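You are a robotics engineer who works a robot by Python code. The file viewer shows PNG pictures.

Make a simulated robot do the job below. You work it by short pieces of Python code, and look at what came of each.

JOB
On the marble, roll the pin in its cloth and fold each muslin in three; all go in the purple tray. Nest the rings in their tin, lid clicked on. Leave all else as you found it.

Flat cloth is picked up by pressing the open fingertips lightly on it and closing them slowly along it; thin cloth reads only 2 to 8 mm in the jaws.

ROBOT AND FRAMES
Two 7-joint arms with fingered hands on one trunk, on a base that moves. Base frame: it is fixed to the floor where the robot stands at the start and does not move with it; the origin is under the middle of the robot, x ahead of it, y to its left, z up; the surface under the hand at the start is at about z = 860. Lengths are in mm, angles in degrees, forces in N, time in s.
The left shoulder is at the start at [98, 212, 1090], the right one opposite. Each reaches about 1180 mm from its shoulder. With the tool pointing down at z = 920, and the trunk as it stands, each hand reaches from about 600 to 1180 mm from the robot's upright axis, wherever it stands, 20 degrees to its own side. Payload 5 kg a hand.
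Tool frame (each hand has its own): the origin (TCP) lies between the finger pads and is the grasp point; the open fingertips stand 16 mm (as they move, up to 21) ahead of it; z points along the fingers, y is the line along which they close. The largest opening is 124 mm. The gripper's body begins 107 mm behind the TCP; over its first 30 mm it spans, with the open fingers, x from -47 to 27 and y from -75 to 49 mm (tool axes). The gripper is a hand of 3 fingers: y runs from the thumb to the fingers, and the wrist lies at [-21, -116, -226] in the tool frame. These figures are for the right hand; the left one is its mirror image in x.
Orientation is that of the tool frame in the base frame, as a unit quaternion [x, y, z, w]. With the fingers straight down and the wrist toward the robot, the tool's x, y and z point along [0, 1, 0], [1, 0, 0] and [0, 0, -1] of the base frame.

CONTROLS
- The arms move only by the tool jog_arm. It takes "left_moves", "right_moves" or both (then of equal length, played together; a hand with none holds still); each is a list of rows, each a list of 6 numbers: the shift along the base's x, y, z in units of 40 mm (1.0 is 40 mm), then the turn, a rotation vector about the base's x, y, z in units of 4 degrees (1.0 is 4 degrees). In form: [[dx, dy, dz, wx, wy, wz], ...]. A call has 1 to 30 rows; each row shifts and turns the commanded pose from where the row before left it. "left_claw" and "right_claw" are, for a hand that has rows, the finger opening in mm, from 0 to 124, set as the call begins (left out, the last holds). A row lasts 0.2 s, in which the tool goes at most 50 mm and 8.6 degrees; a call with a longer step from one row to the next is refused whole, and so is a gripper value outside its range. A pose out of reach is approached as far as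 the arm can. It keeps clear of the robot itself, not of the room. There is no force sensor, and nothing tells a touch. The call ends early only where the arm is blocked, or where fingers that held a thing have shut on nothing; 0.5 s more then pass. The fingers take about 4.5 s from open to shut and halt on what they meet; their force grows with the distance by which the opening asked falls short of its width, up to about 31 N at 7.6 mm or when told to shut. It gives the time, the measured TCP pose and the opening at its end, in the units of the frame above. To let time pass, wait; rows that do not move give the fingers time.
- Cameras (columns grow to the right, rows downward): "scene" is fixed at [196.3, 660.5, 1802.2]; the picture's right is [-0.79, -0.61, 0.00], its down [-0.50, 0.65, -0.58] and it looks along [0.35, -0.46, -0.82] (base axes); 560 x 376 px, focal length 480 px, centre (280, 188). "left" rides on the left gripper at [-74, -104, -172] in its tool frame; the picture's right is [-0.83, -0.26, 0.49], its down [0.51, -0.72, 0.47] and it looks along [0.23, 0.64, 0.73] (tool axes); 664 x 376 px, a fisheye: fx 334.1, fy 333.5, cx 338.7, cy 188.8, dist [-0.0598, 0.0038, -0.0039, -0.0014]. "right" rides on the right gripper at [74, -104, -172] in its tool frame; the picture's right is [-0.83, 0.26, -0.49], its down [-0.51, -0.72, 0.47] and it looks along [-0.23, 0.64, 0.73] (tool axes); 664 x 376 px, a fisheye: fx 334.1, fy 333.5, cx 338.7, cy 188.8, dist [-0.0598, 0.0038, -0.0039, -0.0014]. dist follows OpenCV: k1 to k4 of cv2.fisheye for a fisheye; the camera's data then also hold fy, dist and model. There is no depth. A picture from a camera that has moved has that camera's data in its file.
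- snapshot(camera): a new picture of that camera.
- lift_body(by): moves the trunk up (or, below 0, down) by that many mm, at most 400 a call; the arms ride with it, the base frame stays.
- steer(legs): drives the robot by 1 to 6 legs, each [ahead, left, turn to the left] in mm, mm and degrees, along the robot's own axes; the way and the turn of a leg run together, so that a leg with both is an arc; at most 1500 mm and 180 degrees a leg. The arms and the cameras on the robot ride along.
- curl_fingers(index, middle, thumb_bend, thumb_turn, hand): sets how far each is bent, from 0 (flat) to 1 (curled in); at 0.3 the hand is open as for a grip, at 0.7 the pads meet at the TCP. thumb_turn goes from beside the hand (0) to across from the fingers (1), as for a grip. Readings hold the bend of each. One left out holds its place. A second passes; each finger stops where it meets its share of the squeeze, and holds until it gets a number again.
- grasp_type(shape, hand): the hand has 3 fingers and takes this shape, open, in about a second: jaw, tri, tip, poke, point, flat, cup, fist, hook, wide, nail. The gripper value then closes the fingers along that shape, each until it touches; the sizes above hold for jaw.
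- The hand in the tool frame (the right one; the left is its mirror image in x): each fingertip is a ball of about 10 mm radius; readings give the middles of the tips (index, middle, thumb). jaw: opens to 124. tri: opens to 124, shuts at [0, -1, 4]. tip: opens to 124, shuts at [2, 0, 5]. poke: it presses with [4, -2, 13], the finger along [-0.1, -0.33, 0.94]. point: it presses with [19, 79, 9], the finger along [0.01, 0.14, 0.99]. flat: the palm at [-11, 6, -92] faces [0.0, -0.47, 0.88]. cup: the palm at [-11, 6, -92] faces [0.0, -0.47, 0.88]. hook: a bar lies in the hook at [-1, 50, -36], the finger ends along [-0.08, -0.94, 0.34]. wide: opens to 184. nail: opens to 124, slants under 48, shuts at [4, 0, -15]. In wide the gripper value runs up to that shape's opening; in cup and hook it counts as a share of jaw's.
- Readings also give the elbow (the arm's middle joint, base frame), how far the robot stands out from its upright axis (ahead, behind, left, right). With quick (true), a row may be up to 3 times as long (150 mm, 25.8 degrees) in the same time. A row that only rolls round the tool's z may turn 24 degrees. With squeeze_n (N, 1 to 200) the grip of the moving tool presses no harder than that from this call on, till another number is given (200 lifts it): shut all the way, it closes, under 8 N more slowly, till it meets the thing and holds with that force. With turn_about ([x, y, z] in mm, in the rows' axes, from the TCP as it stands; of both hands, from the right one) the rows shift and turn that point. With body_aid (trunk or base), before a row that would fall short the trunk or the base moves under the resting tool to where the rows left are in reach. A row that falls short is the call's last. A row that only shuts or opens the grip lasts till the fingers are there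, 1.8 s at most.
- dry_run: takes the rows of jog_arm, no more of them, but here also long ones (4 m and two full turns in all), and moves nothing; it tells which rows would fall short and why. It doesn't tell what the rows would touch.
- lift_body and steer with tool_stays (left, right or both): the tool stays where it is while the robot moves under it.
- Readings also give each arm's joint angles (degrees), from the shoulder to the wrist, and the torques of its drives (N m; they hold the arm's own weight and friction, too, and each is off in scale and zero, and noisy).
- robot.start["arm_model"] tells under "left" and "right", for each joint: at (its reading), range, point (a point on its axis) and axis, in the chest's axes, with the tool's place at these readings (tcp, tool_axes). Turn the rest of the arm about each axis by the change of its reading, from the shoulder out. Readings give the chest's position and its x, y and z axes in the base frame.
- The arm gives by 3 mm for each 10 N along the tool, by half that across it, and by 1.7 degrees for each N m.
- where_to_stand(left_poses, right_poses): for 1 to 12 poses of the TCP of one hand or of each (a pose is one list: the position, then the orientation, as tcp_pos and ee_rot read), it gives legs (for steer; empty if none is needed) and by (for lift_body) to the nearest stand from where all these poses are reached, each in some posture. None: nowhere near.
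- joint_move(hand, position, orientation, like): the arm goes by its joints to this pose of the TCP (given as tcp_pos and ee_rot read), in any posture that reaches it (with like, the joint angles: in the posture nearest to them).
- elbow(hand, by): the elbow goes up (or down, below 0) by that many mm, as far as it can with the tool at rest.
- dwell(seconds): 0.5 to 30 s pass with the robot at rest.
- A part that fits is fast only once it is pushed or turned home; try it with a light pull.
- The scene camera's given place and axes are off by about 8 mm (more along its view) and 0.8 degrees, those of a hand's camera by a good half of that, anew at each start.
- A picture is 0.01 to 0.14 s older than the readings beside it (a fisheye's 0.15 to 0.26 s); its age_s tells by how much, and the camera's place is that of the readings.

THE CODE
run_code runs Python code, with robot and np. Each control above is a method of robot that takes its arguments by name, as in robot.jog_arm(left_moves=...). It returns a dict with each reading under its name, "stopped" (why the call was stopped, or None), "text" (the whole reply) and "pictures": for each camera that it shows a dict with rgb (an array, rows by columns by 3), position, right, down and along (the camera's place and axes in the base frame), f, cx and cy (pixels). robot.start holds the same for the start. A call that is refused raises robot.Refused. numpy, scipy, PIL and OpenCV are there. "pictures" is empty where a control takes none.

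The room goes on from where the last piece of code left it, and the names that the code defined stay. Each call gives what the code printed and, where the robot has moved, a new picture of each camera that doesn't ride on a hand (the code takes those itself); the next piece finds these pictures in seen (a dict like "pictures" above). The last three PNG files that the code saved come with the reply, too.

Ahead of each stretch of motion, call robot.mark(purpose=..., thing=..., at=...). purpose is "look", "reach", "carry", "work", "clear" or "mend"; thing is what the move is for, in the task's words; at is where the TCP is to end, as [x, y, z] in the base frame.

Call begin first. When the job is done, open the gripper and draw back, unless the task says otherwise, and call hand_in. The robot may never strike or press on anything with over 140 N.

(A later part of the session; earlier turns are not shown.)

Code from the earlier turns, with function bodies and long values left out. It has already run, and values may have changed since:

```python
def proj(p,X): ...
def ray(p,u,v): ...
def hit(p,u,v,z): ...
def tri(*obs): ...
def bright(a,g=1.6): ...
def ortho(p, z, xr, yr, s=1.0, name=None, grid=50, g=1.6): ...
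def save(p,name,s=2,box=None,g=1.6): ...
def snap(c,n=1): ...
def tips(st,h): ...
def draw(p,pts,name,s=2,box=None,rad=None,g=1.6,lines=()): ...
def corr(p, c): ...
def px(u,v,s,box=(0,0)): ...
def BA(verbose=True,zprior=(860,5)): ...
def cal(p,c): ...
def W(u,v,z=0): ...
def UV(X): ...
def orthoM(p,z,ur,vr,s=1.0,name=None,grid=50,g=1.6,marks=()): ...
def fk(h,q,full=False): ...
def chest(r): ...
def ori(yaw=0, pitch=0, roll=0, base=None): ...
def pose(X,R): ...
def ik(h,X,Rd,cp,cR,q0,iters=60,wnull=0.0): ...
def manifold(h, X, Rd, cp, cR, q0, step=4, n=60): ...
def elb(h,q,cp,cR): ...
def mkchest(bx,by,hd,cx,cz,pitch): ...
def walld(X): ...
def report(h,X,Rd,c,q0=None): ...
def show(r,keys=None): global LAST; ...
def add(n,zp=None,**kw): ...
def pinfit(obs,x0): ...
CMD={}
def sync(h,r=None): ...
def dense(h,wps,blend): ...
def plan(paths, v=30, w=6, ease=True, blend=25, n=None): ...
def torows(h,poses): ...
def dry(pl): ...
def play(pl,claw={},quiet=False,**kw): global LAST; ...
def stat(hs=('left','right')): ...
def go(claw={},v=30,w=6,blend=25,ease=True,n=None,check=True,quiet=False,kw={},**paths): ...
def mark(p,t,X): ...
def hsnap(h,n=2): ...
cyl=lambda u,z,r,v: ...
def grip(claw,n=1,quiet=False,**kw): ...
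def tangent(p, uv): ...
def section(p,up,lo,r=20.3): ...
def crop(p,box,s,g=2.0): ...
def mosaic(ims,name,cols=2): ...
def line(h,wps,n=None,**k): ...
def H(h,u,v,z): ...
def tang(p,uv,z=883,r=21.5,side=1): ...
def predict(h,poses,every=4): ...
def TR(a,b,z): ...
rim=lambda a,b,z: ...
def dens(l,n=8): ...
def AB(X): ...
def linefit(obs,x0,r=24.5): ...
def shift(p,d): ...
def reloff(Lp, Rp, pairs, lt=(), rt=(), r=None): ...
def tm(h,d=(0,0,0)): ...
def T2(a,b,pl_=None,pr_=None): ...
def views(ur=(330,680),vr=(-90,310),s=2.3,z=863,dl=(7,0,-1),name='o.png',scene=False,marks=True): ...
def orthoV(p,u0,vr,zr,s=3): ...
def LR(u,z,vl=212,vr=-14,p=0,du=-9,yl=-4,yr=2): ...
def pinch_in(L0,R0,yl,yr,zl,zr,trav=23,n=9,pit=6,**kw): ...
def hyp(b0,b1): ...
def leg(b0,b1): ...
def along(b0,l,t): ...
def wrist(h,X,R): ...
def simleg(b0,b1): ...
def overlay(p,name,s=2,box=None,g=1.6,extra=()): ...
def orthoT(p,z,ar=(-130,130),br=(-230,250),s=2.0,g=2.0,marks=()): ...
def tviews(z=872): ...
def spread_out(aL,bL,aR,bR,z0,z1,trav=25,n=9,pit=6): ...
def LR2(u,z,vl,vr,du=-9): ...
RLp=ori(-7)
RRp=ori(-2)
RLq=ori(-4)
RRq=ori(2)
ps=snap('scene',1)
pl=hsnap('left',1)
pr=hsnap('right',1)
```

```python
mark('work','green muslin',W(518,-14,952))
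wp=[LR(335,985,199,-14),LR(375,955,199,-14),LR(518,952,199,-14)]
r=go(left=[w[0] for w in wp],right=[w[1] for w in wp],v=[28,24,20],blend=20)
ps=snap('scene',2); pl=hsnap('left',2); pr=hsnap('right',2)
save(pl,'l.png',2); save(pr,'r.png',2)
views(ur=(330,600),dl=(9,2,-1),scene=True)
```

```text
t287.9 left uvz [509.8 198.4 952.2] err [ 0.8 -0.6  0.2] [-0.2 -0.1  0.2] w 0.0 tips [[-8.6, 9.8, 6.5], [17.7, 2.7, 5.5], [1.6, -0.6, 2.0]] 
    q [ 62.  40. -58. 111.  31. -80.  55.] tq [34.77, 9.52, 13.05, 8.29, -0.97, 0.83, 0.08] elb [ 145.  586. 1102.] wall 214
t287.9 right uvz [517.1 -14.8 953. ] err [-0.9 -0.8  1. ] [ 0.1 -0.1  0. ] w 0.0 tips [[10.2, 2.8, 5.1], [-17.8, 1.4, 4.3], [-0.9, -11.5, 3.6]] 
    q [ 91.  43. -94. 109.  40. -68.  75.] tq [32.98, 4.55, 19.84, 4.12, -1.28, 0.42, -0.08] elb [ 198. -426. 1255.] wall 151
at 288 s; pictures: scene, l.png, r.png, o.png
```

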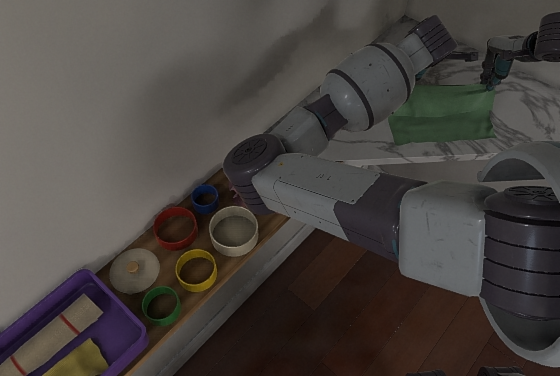

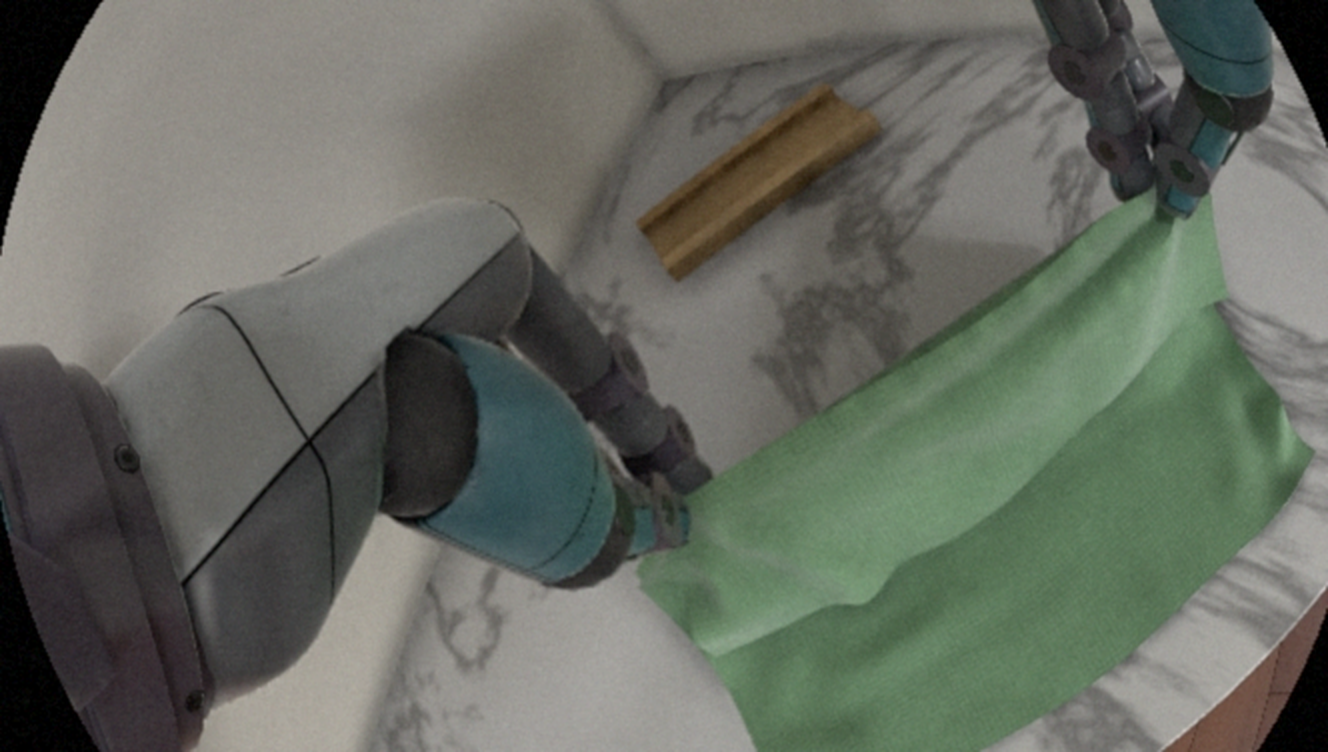

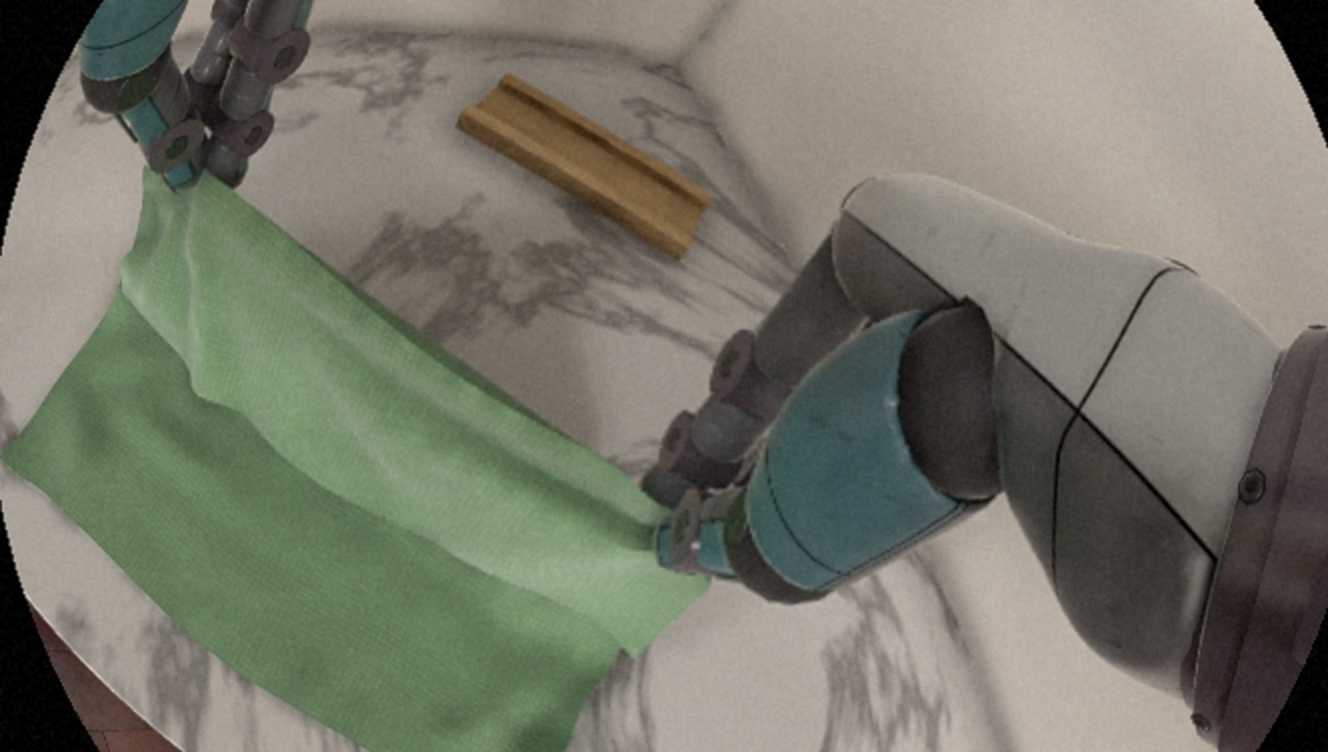

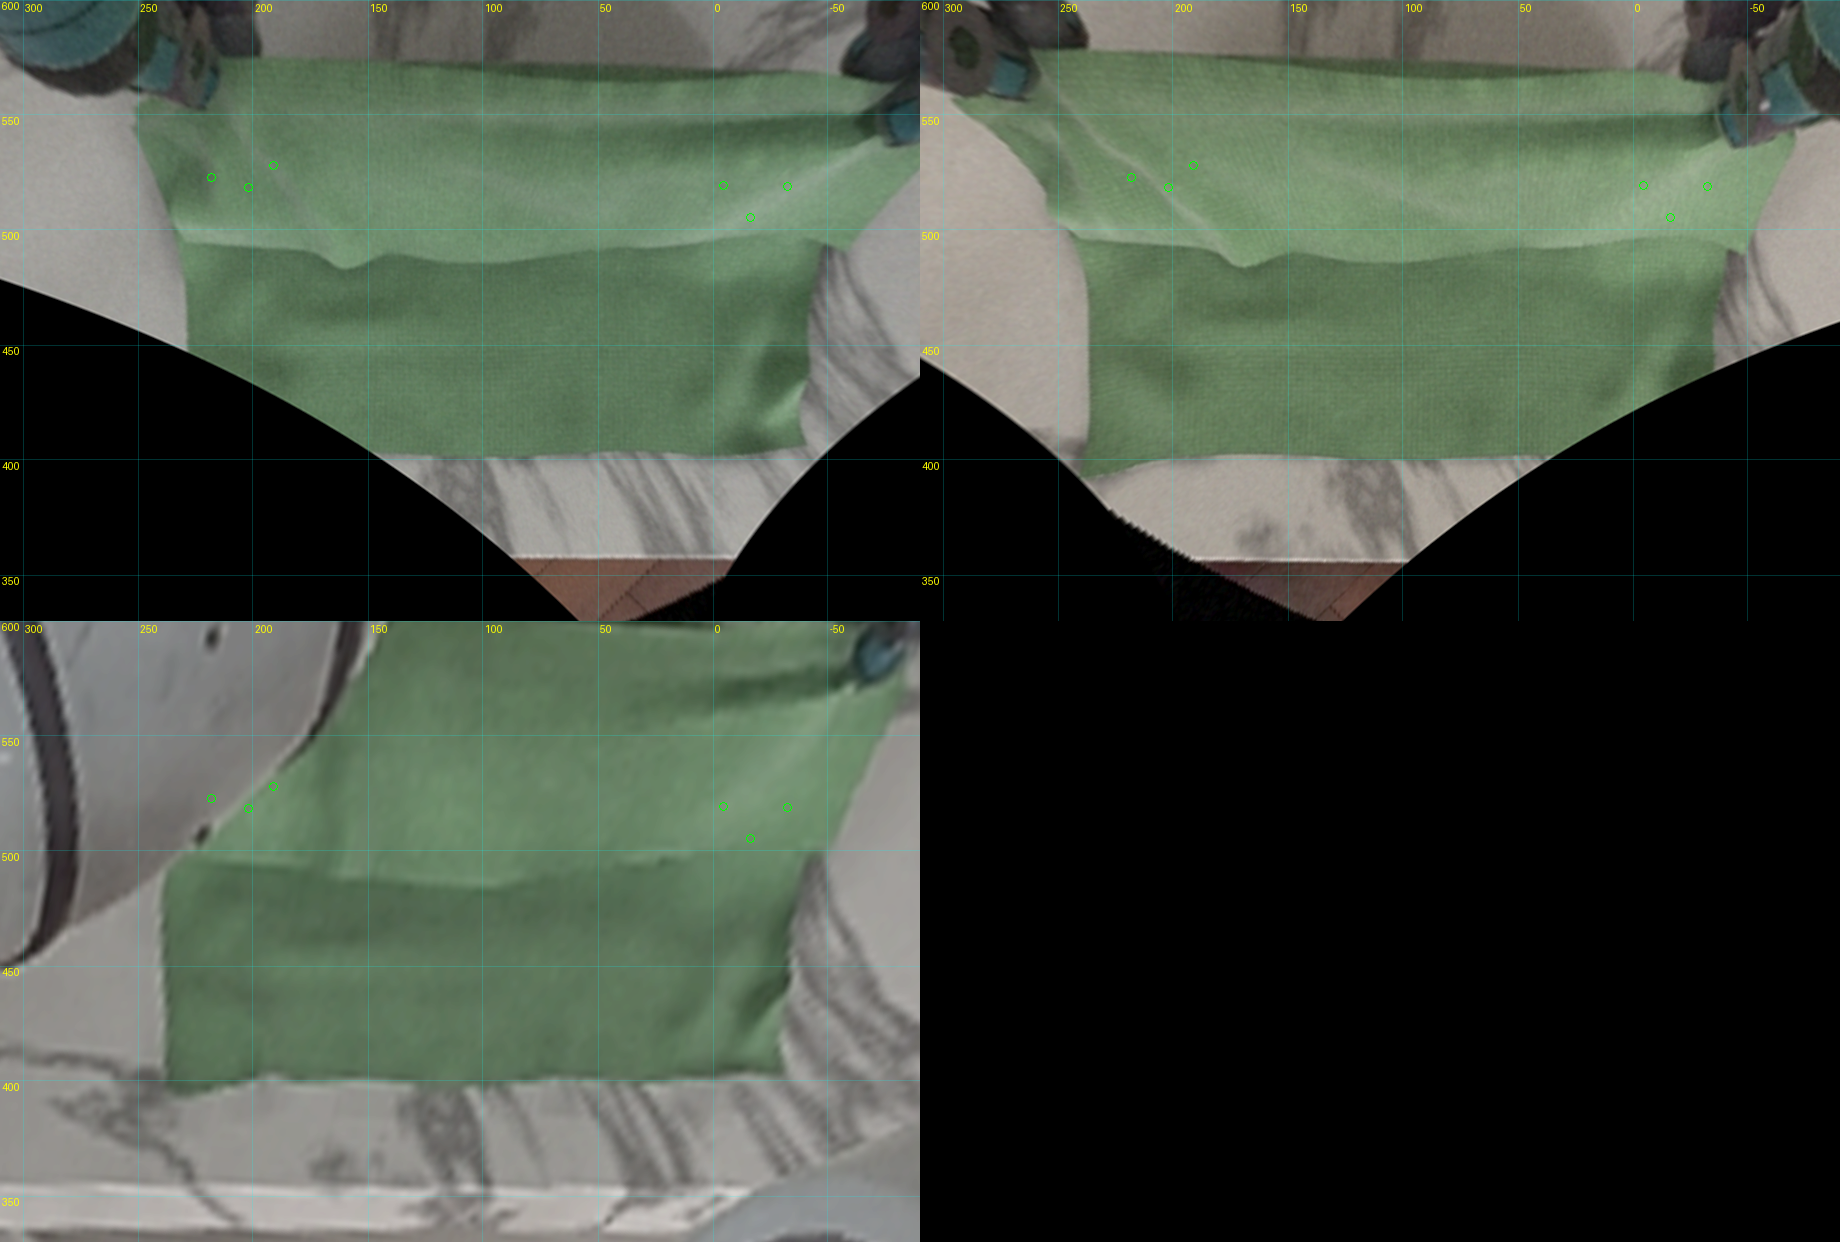

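```python
mark('work','green muslin',W(412,-8,888))
Lp=[(W(487-12,202,951),ori(-3,5)),(W(449-12,204,930),ori(-2,12)),(W(421-12,205,900),ori(-1,18)),(W(412-12,205,888),ori(0,20))]
Rp=[(W(487,-11,950),ori(2,5)),(W(449,-9,929),ori(2,12)),(W(421,-8,899),ori(1,18)),(W(412,-8,888),ori(0,20))]
r=go(left=Lp,right=Rp,v=[16,16,14,10],blend=15)
ps=snap('scene',2); pl=hsnap('left',2); pr=hsnap('right',2)
save(pl,'l.png',2); save(pr,'r.png',2)
views(ur=(330,600),dl=(9,2,-1),z=866,scene=True)
```

```text
t290.6 left uvz [400.6 204.3 888.5] err [ 0.6 -0.7  0.5] [-0.1  0.1 -0. ] w 0.0 tips [[-8.0, 9.0, 6.2], [16.9, 2.0, 6.4], [3.7, -0.8, 1.7]] 
    q [ 44.  47. -63. 127.  -7. -75.  74.] tq [23.43, 13.27, 10.31, 10.45, -1.42, 0.41, 0.2] elb [  31.  630. 1049.] wall 263
t290.6 right uvz [411.3  -8.7 888.6] err [-0.7 -0.7  0.6] [ 0.  -0.2  0.1] w 0.0 tips [[10.2, 2.8, 5.1], [-17.8, 1.4, 4.3], [-0.9, -11.5, 3.6]] 
    q [  77.   47. -100.  125.   -3.  -78.   97.] tq [25.7, 6.95, 16.12, 8.09, -1.63, -0.14, -0.07] elb [ 144. -450. 1175.] wall 171
at 291 s; pictures: scene, l.png, r.png, o.png
```

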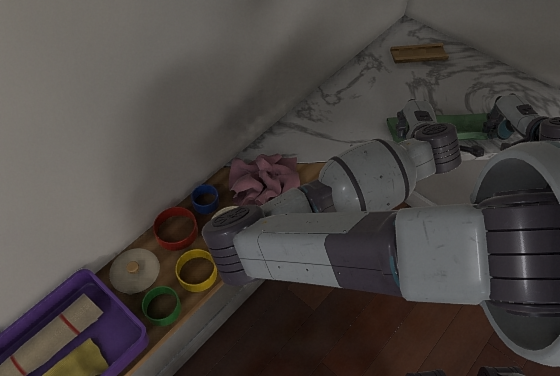

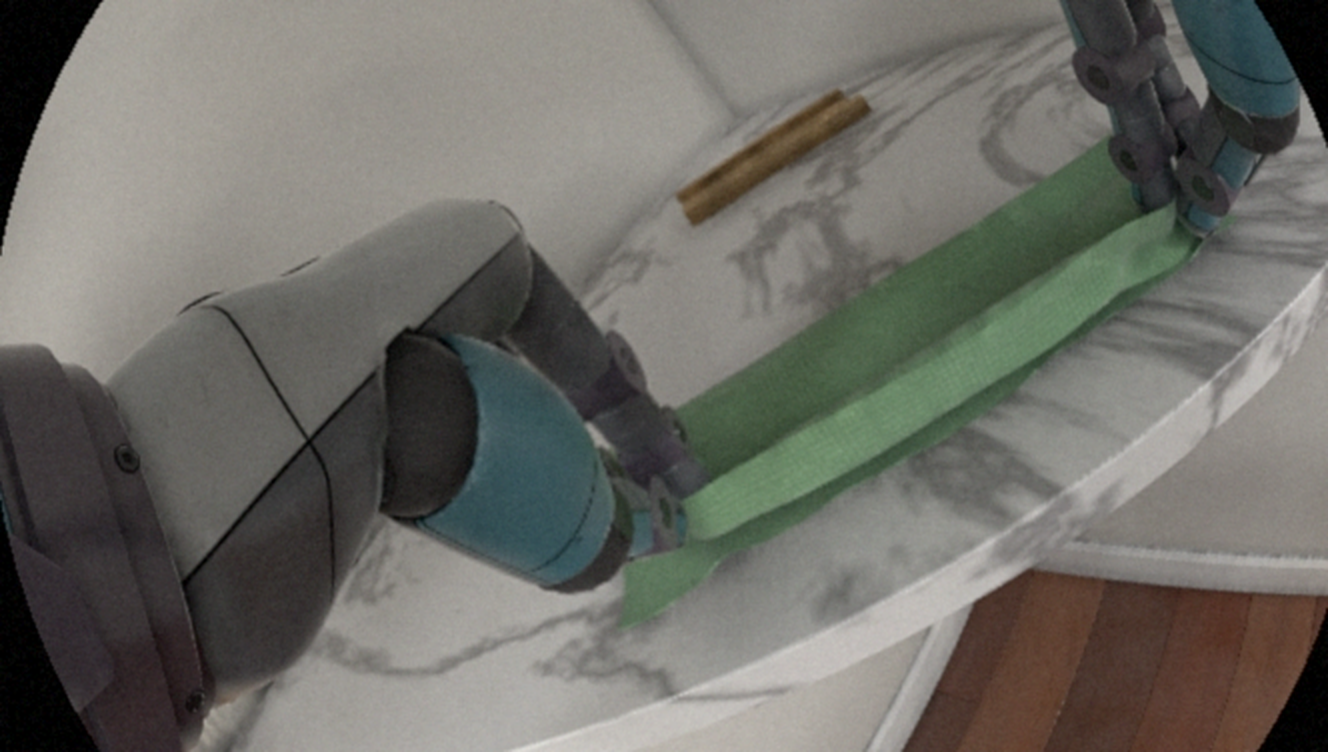

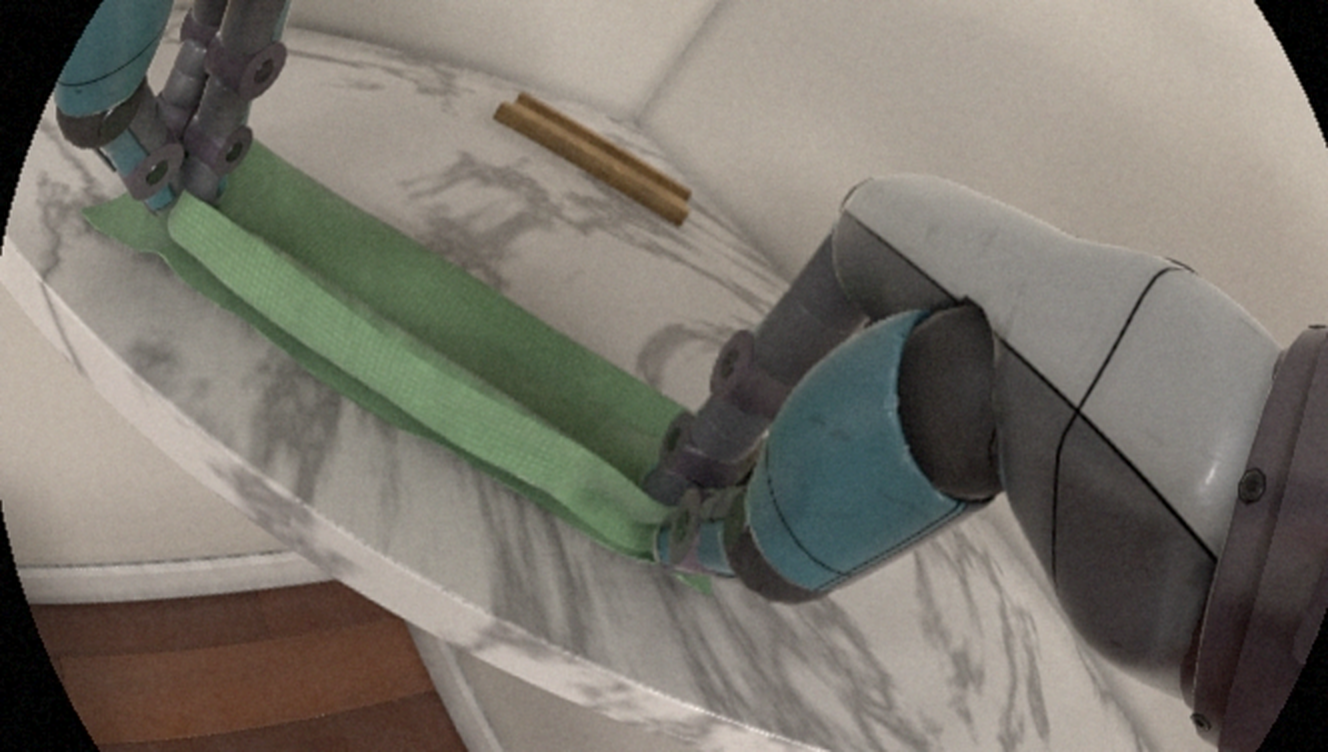

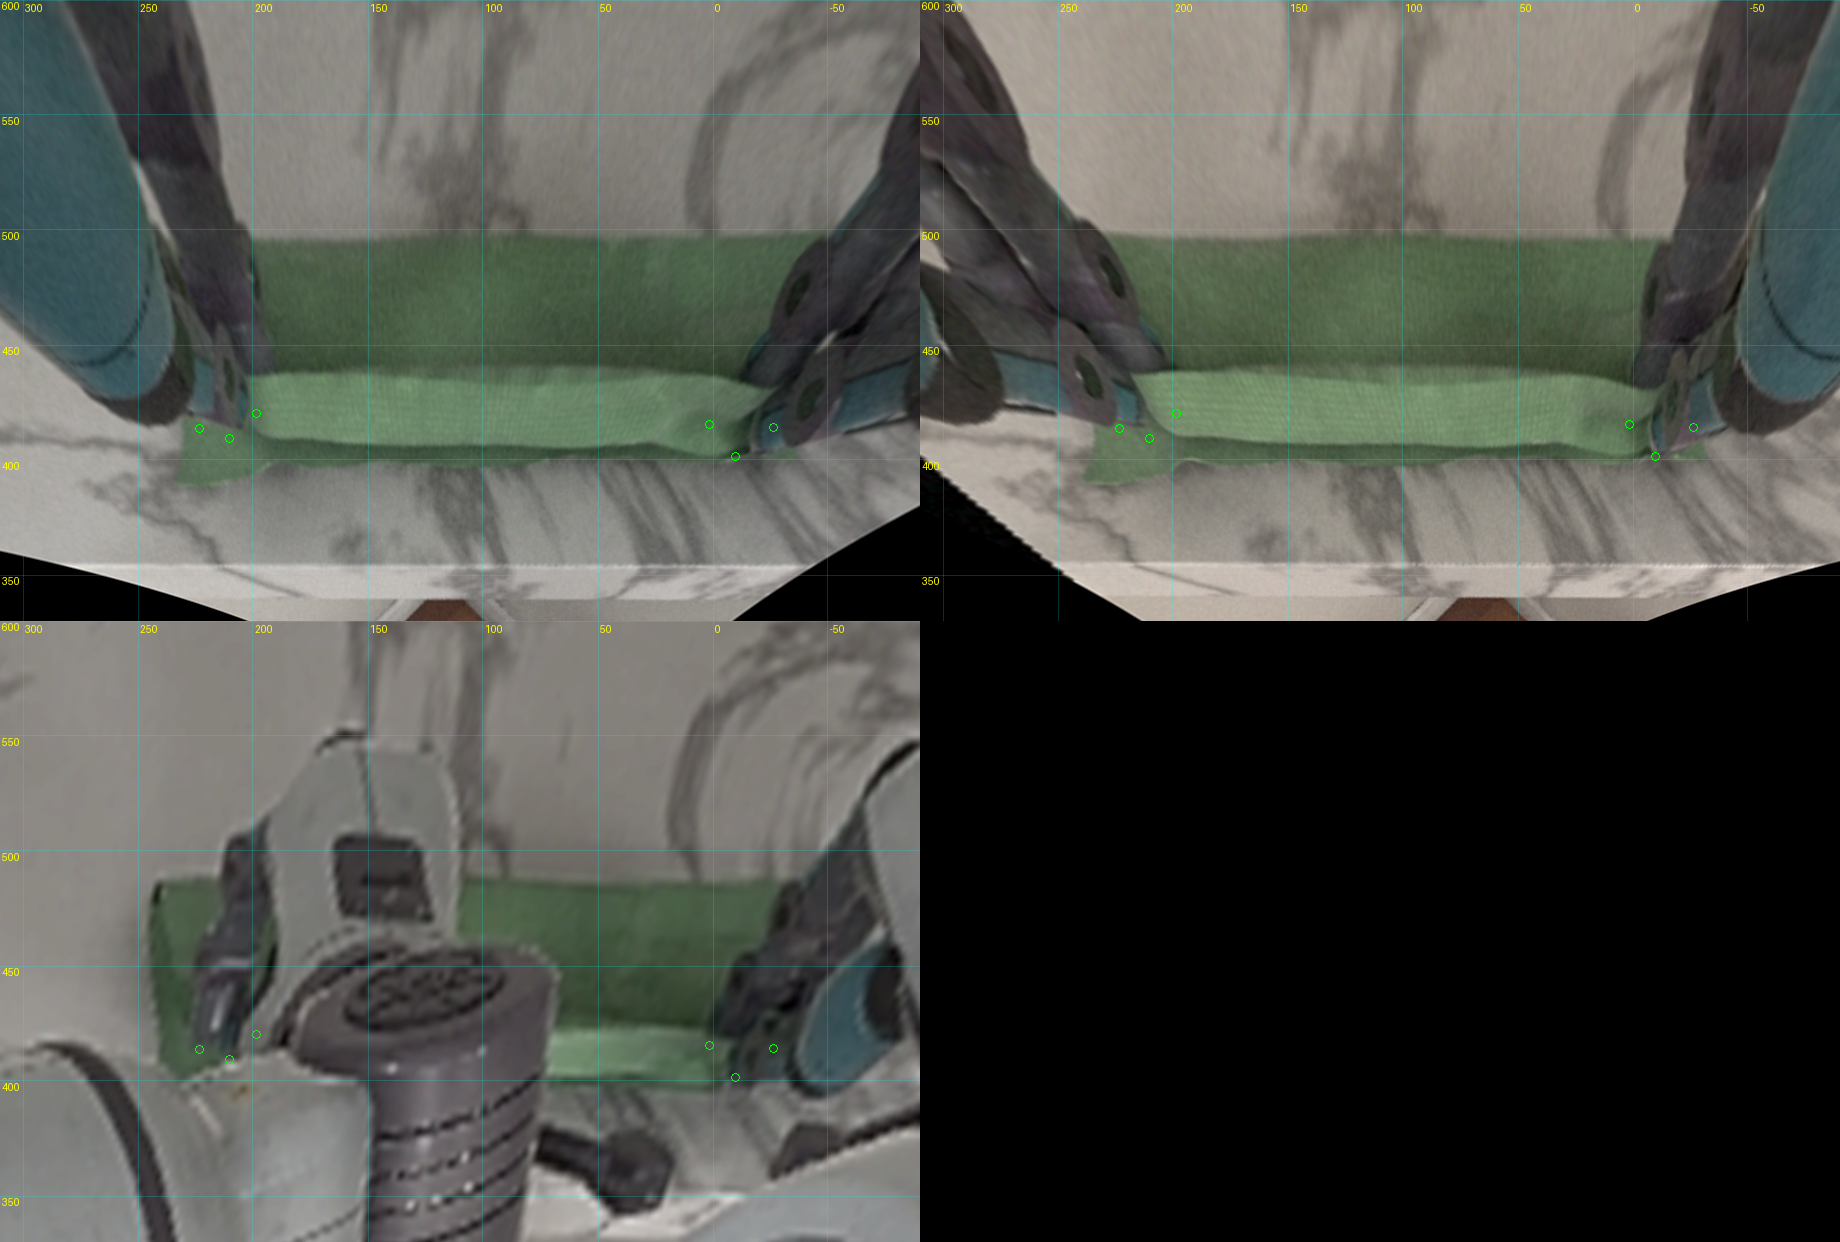

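```python
mark('reach','green muslin',W(440,14,900))
Lp=[(W(390,205,892),ori(0,20)),(W(390,205,918),ori(-5,16)),(W(416,198,925),ori(-48,7)),(W(429,189,903),ori(-90))]
Rp=[(W(402,-8,892),ori(0,20)),(W(402,-8,918),ori(5,16)),(W(428,3,925),ori(48,7)),(W(440,14,903),ori(90))]
r=go(left=Lp,right=Rp,claw={'left':48,'right':48},v=[2.5,14,20,20],w=8,blend=10)
ps=snap('scene',2); pl=hsnap('left',2); pr=hsnap('right',2)
save(pl,'l.png',2); save(pr,'r.png',2)
views(ur=(330,560),dl=(9,2,-1),z=868,scene=True)
```

```text
t295.1 left uvz [429.4 189.3 903.8] err [0.4 0.3 0.8] [-0.2 -0.2 -0.2] w 48.4 tips [[-7.3, 34.0, 5.1], [14.9, 34.1, 4.6], [-0.2, -34.9, 4.1]] 
    q [ 77.  48. -79. 100.  97. -56. -48.] tq [36.42, 8.31, 15.21, 5.16, 0.81, 0.92, 0.33] elb [ 156.  631. 1190.] wall 174
t295.1 right uvz [439.2  13.2 903.8] err [-0.8 -0.8  0.8] [ 0.2 -0.1  0.1] w 48.4 tips [[7.9, 33.3, 5.2], [-16.0, 34.1, 5.3], [0.3, -34.9, 2.5]] 
    q [ 103.   41. -115.   98.  118.  -37.  -55.] tq [35.74, 0.59, 18.5, 1.8, 0.42, 0.73, -0.05] elb [ 216. -418. 1322.] wall 144
at 295 s; pictures: scene, l.png, r.png, o.png
```

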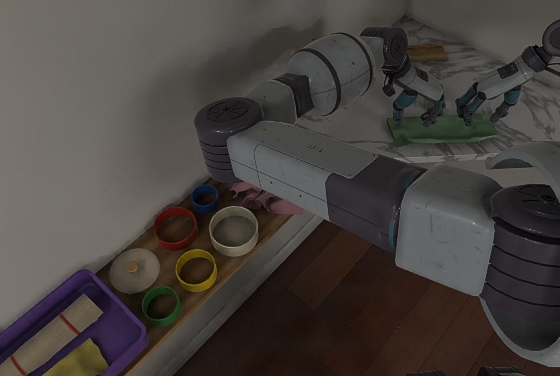

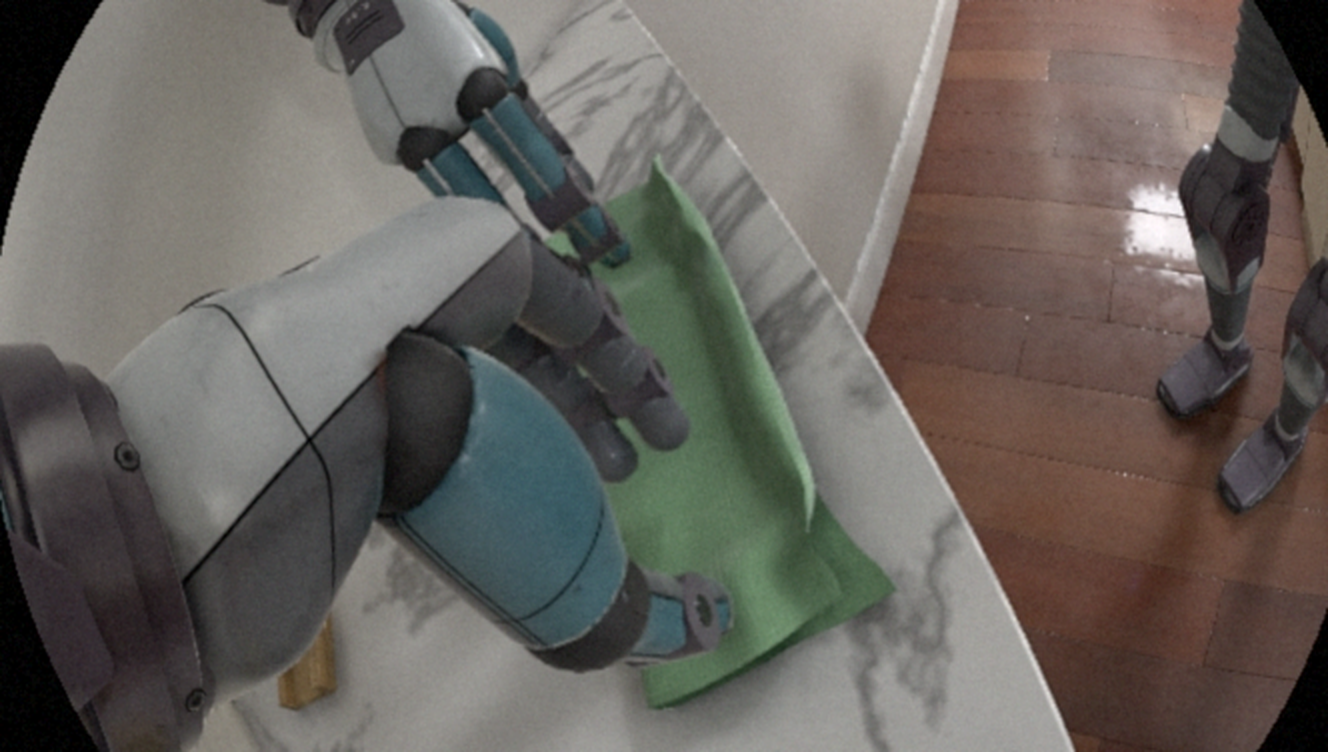

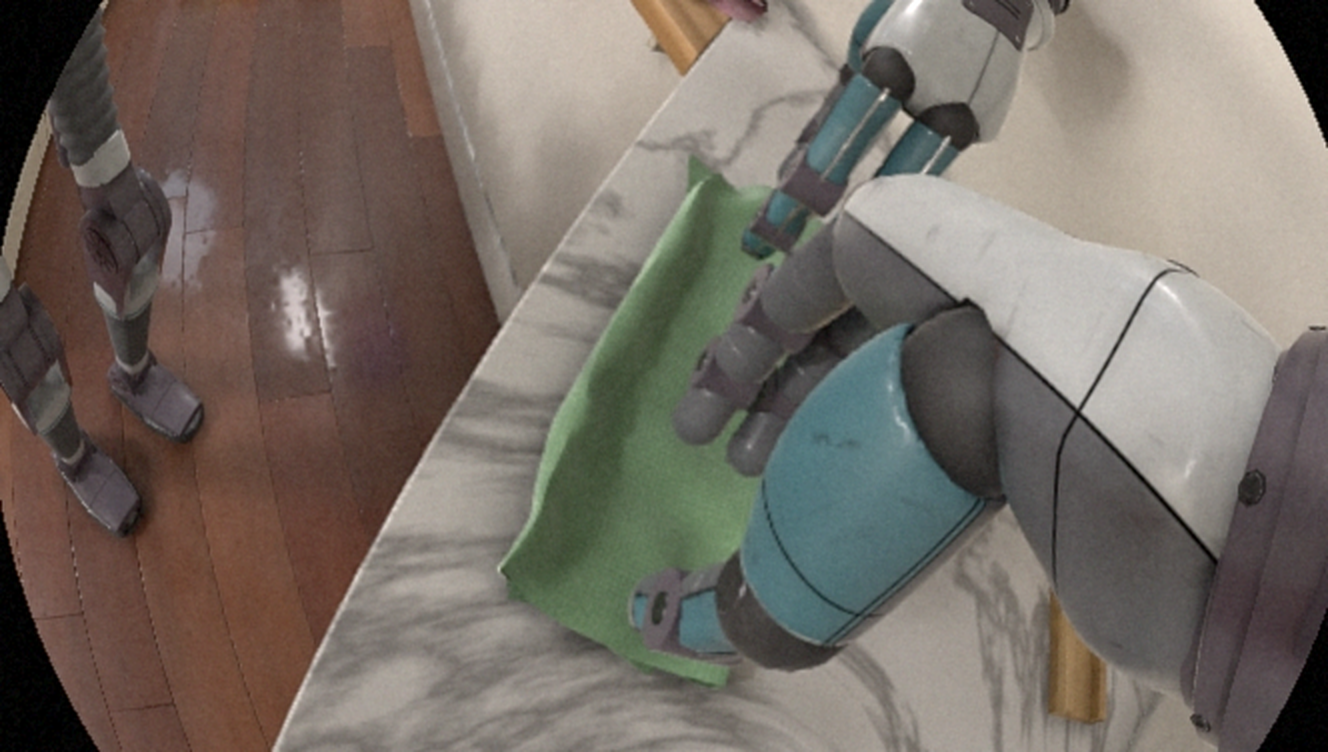

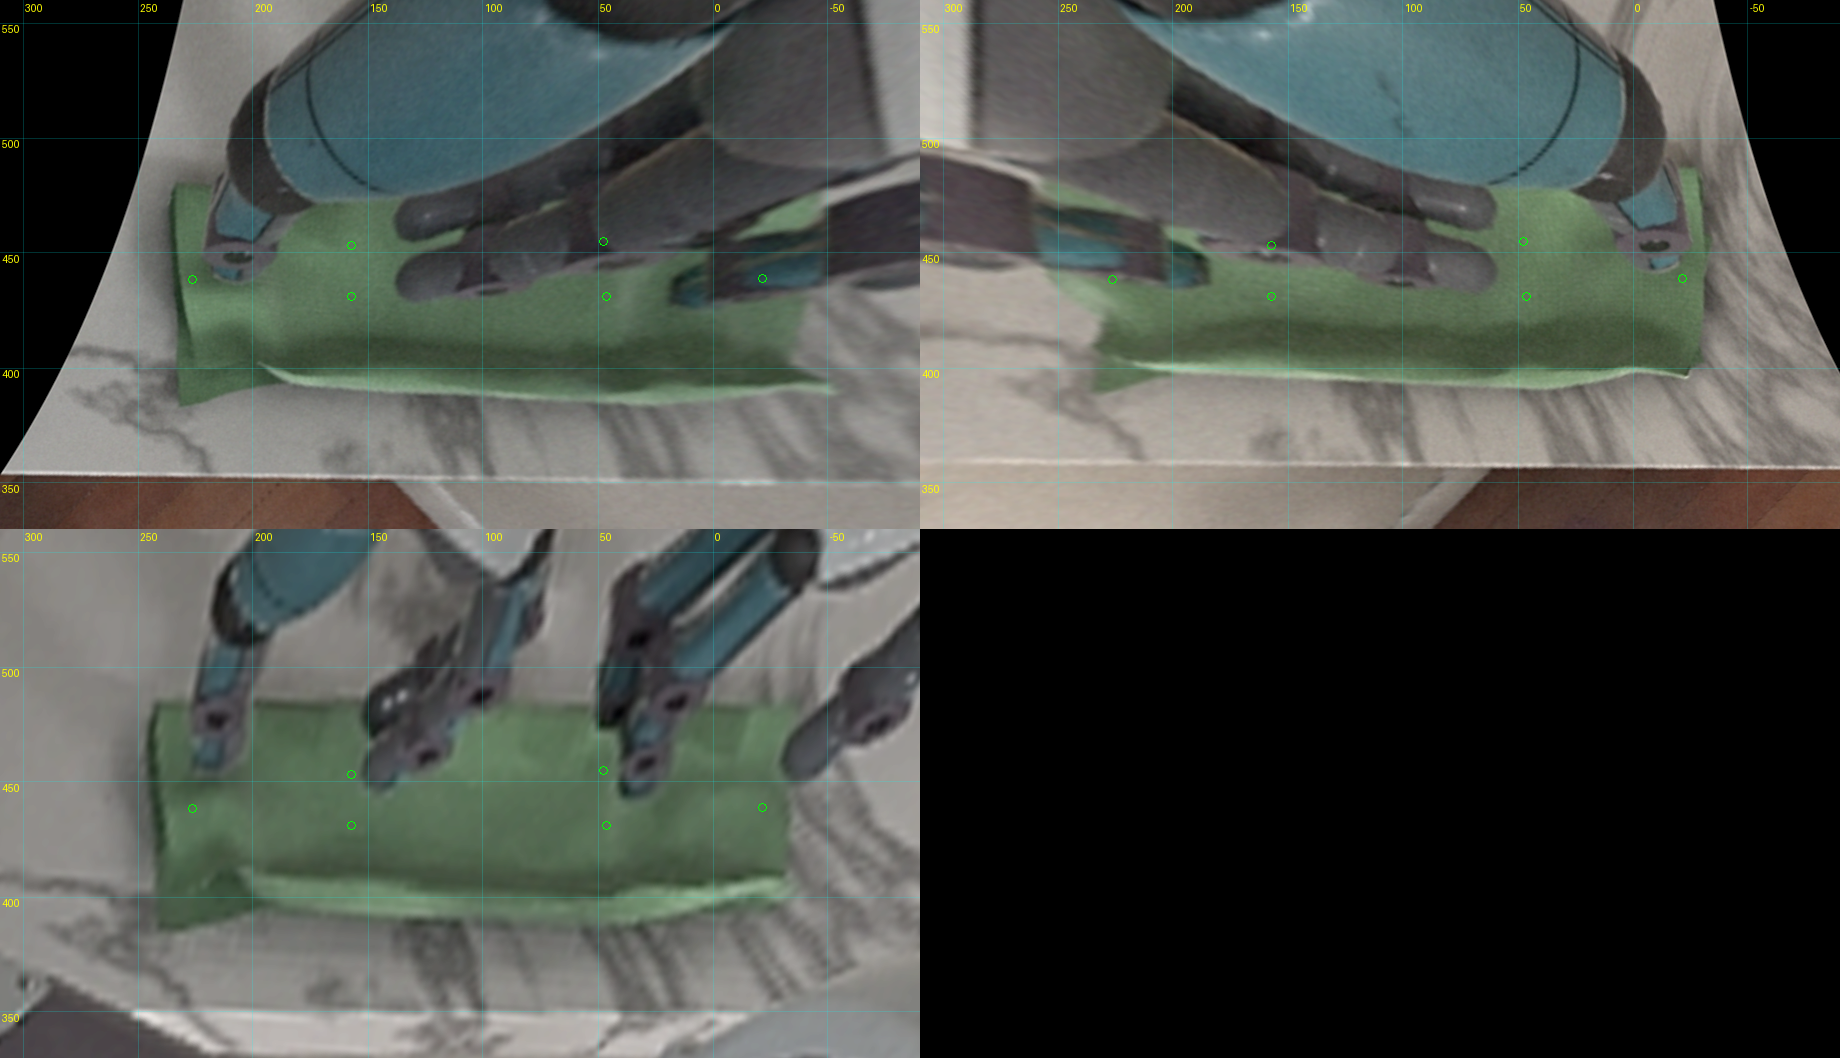

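```python
RLc=ori(-90); RRc=ori(90)
r=go(left=[(W(427,183,888),RLc),(W(427,183,876),RLc)],right=[(W(440,17,888),RRc),(W(440,17,877.5),RRc)],v=[14,7],blend=5)
P=pinch_in((427,183),(440,17),-90,90,876,877.5,trav=22)
r=play(P,{'left':0,'right':0},squeeze_n=25)
mark('carry','green muslin',TR(-30,-52,895))
XL,RL=CMD['left']; XR,RR=CMD['right']
r=go(left=[(XL+[0,0,20],RL),(XL+W(-8,0,70),RL)],right=[(XR+[0,0,19],RR),(XR+W(-8,0,69),RR)],v=[9,18])
ps=snap('scene',1); pl=hsnap('left',1); pr=hsnap('right',1)
save(pl,'l.png',2); save(pr,'r.png',2); save(ps,'s.png',6,box=(360,30,560,180))
```

```text
t296.4 left uvz [427.7 183.4 878. ] err [0.7 0.4 2. ] [-0.1 -0.3 -0.1] w 48.4 tips [[-7.3, 34.0, 5.1], [14.9, 34.1, 4.6], [-0.2, -34.9, 4.1]] 
    q [ 75.  47. -79.  99.  95. -54. -48.] tq [33.12, 8.34, 13.28, 3.75, 0.43, 0.59, 0.34] elb [ 156.  624. 1177.] wall 179
t296.4 right uvz [438.9  16.6 880.2] err [-1.1 -0.4  2.7] [ 0.2 -0.2 -0.1] w 48.4 tips [[7.9, 33.3, 5.2], [-16.7, 33.5, 5.4], [0.3, -34.9, 2.5]] 
    q [ 101.   41. -115.   96.  117.  -36.  -56.] tq [32.21, 1.09, 15.75, 2.55, 0.25, 0.29, 0.05] elb [ 218. -412. 1306.] wall 146
t298.8 left uvz [427.  161.1 880.2] err [0.  0.1 4.2] [ 0.1 -0.3 -0.2] w 0.0 tips [[-8.3, 6.3, 5.2], [16.2, 3.4, 4.6], [1.1, -14.4, 4.1]] 
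    q [ 73.  46. -78.  98. 100. -51. -52.] tq [29.43, 9.17, 11.89, 3.23, 0.33, 0.42, 0.18] elb [ 153.  621. 1165.] wall 183
t298.8 right uvz [439.4  37.6 882.4] err [-0.6 -1.4  4.9] [-0.1 -0.2 -0. ] w 0.0 tips [[7.9, 6.5, 6.6], [-15.8, 4.6, 6.8], [0.0, -13.9, 4.1]] 
    q [  97.   41. -110.   96.  122.  -35.  -61.] tq [29.59, 2.23, 14.0, 2.03, -0.21, 0.6, -0.18] elb [ 213. -415. 1282.] wall 148
t300.8 left uvz [419.2 161.5 946.5] err [0.2 0.5 0.5] [ 0.  -0.2 -0.1] w 0.0 tips [[-13.4, 3.4, 5.2], [14.9, 4.4, 5.1], [-0.2, -12.8, 3.6]] 
    q [ 76.  49. -75. 104. 100. -54. -47.] tq [35.16, 9.24, 15.14, 4.46, 0.78, 0.94, 0.42] elb [ 153.  635. 1191.] wall 174
t300.8 right uvz [431.3  38.4 947.5] err [-0.7 -0.6  1. ] [ 0.2 -0.1 -0. ] w 0.0 tips [[11.4, 3.8, 4.8], [-16.6, 1.5, 5.5], [-0.9, -11.9, 3.4]] 
    q [ 103.   44. -111.  101.  122.  -36.  -56.] tq [34.94, 0.99, 19.62, 2.33, 0.55, 0.62, -0.03] elb [ 206. -430. 1324.] wall 142
at 301 s; pictures: scene, l.png, r.png, s.png
```

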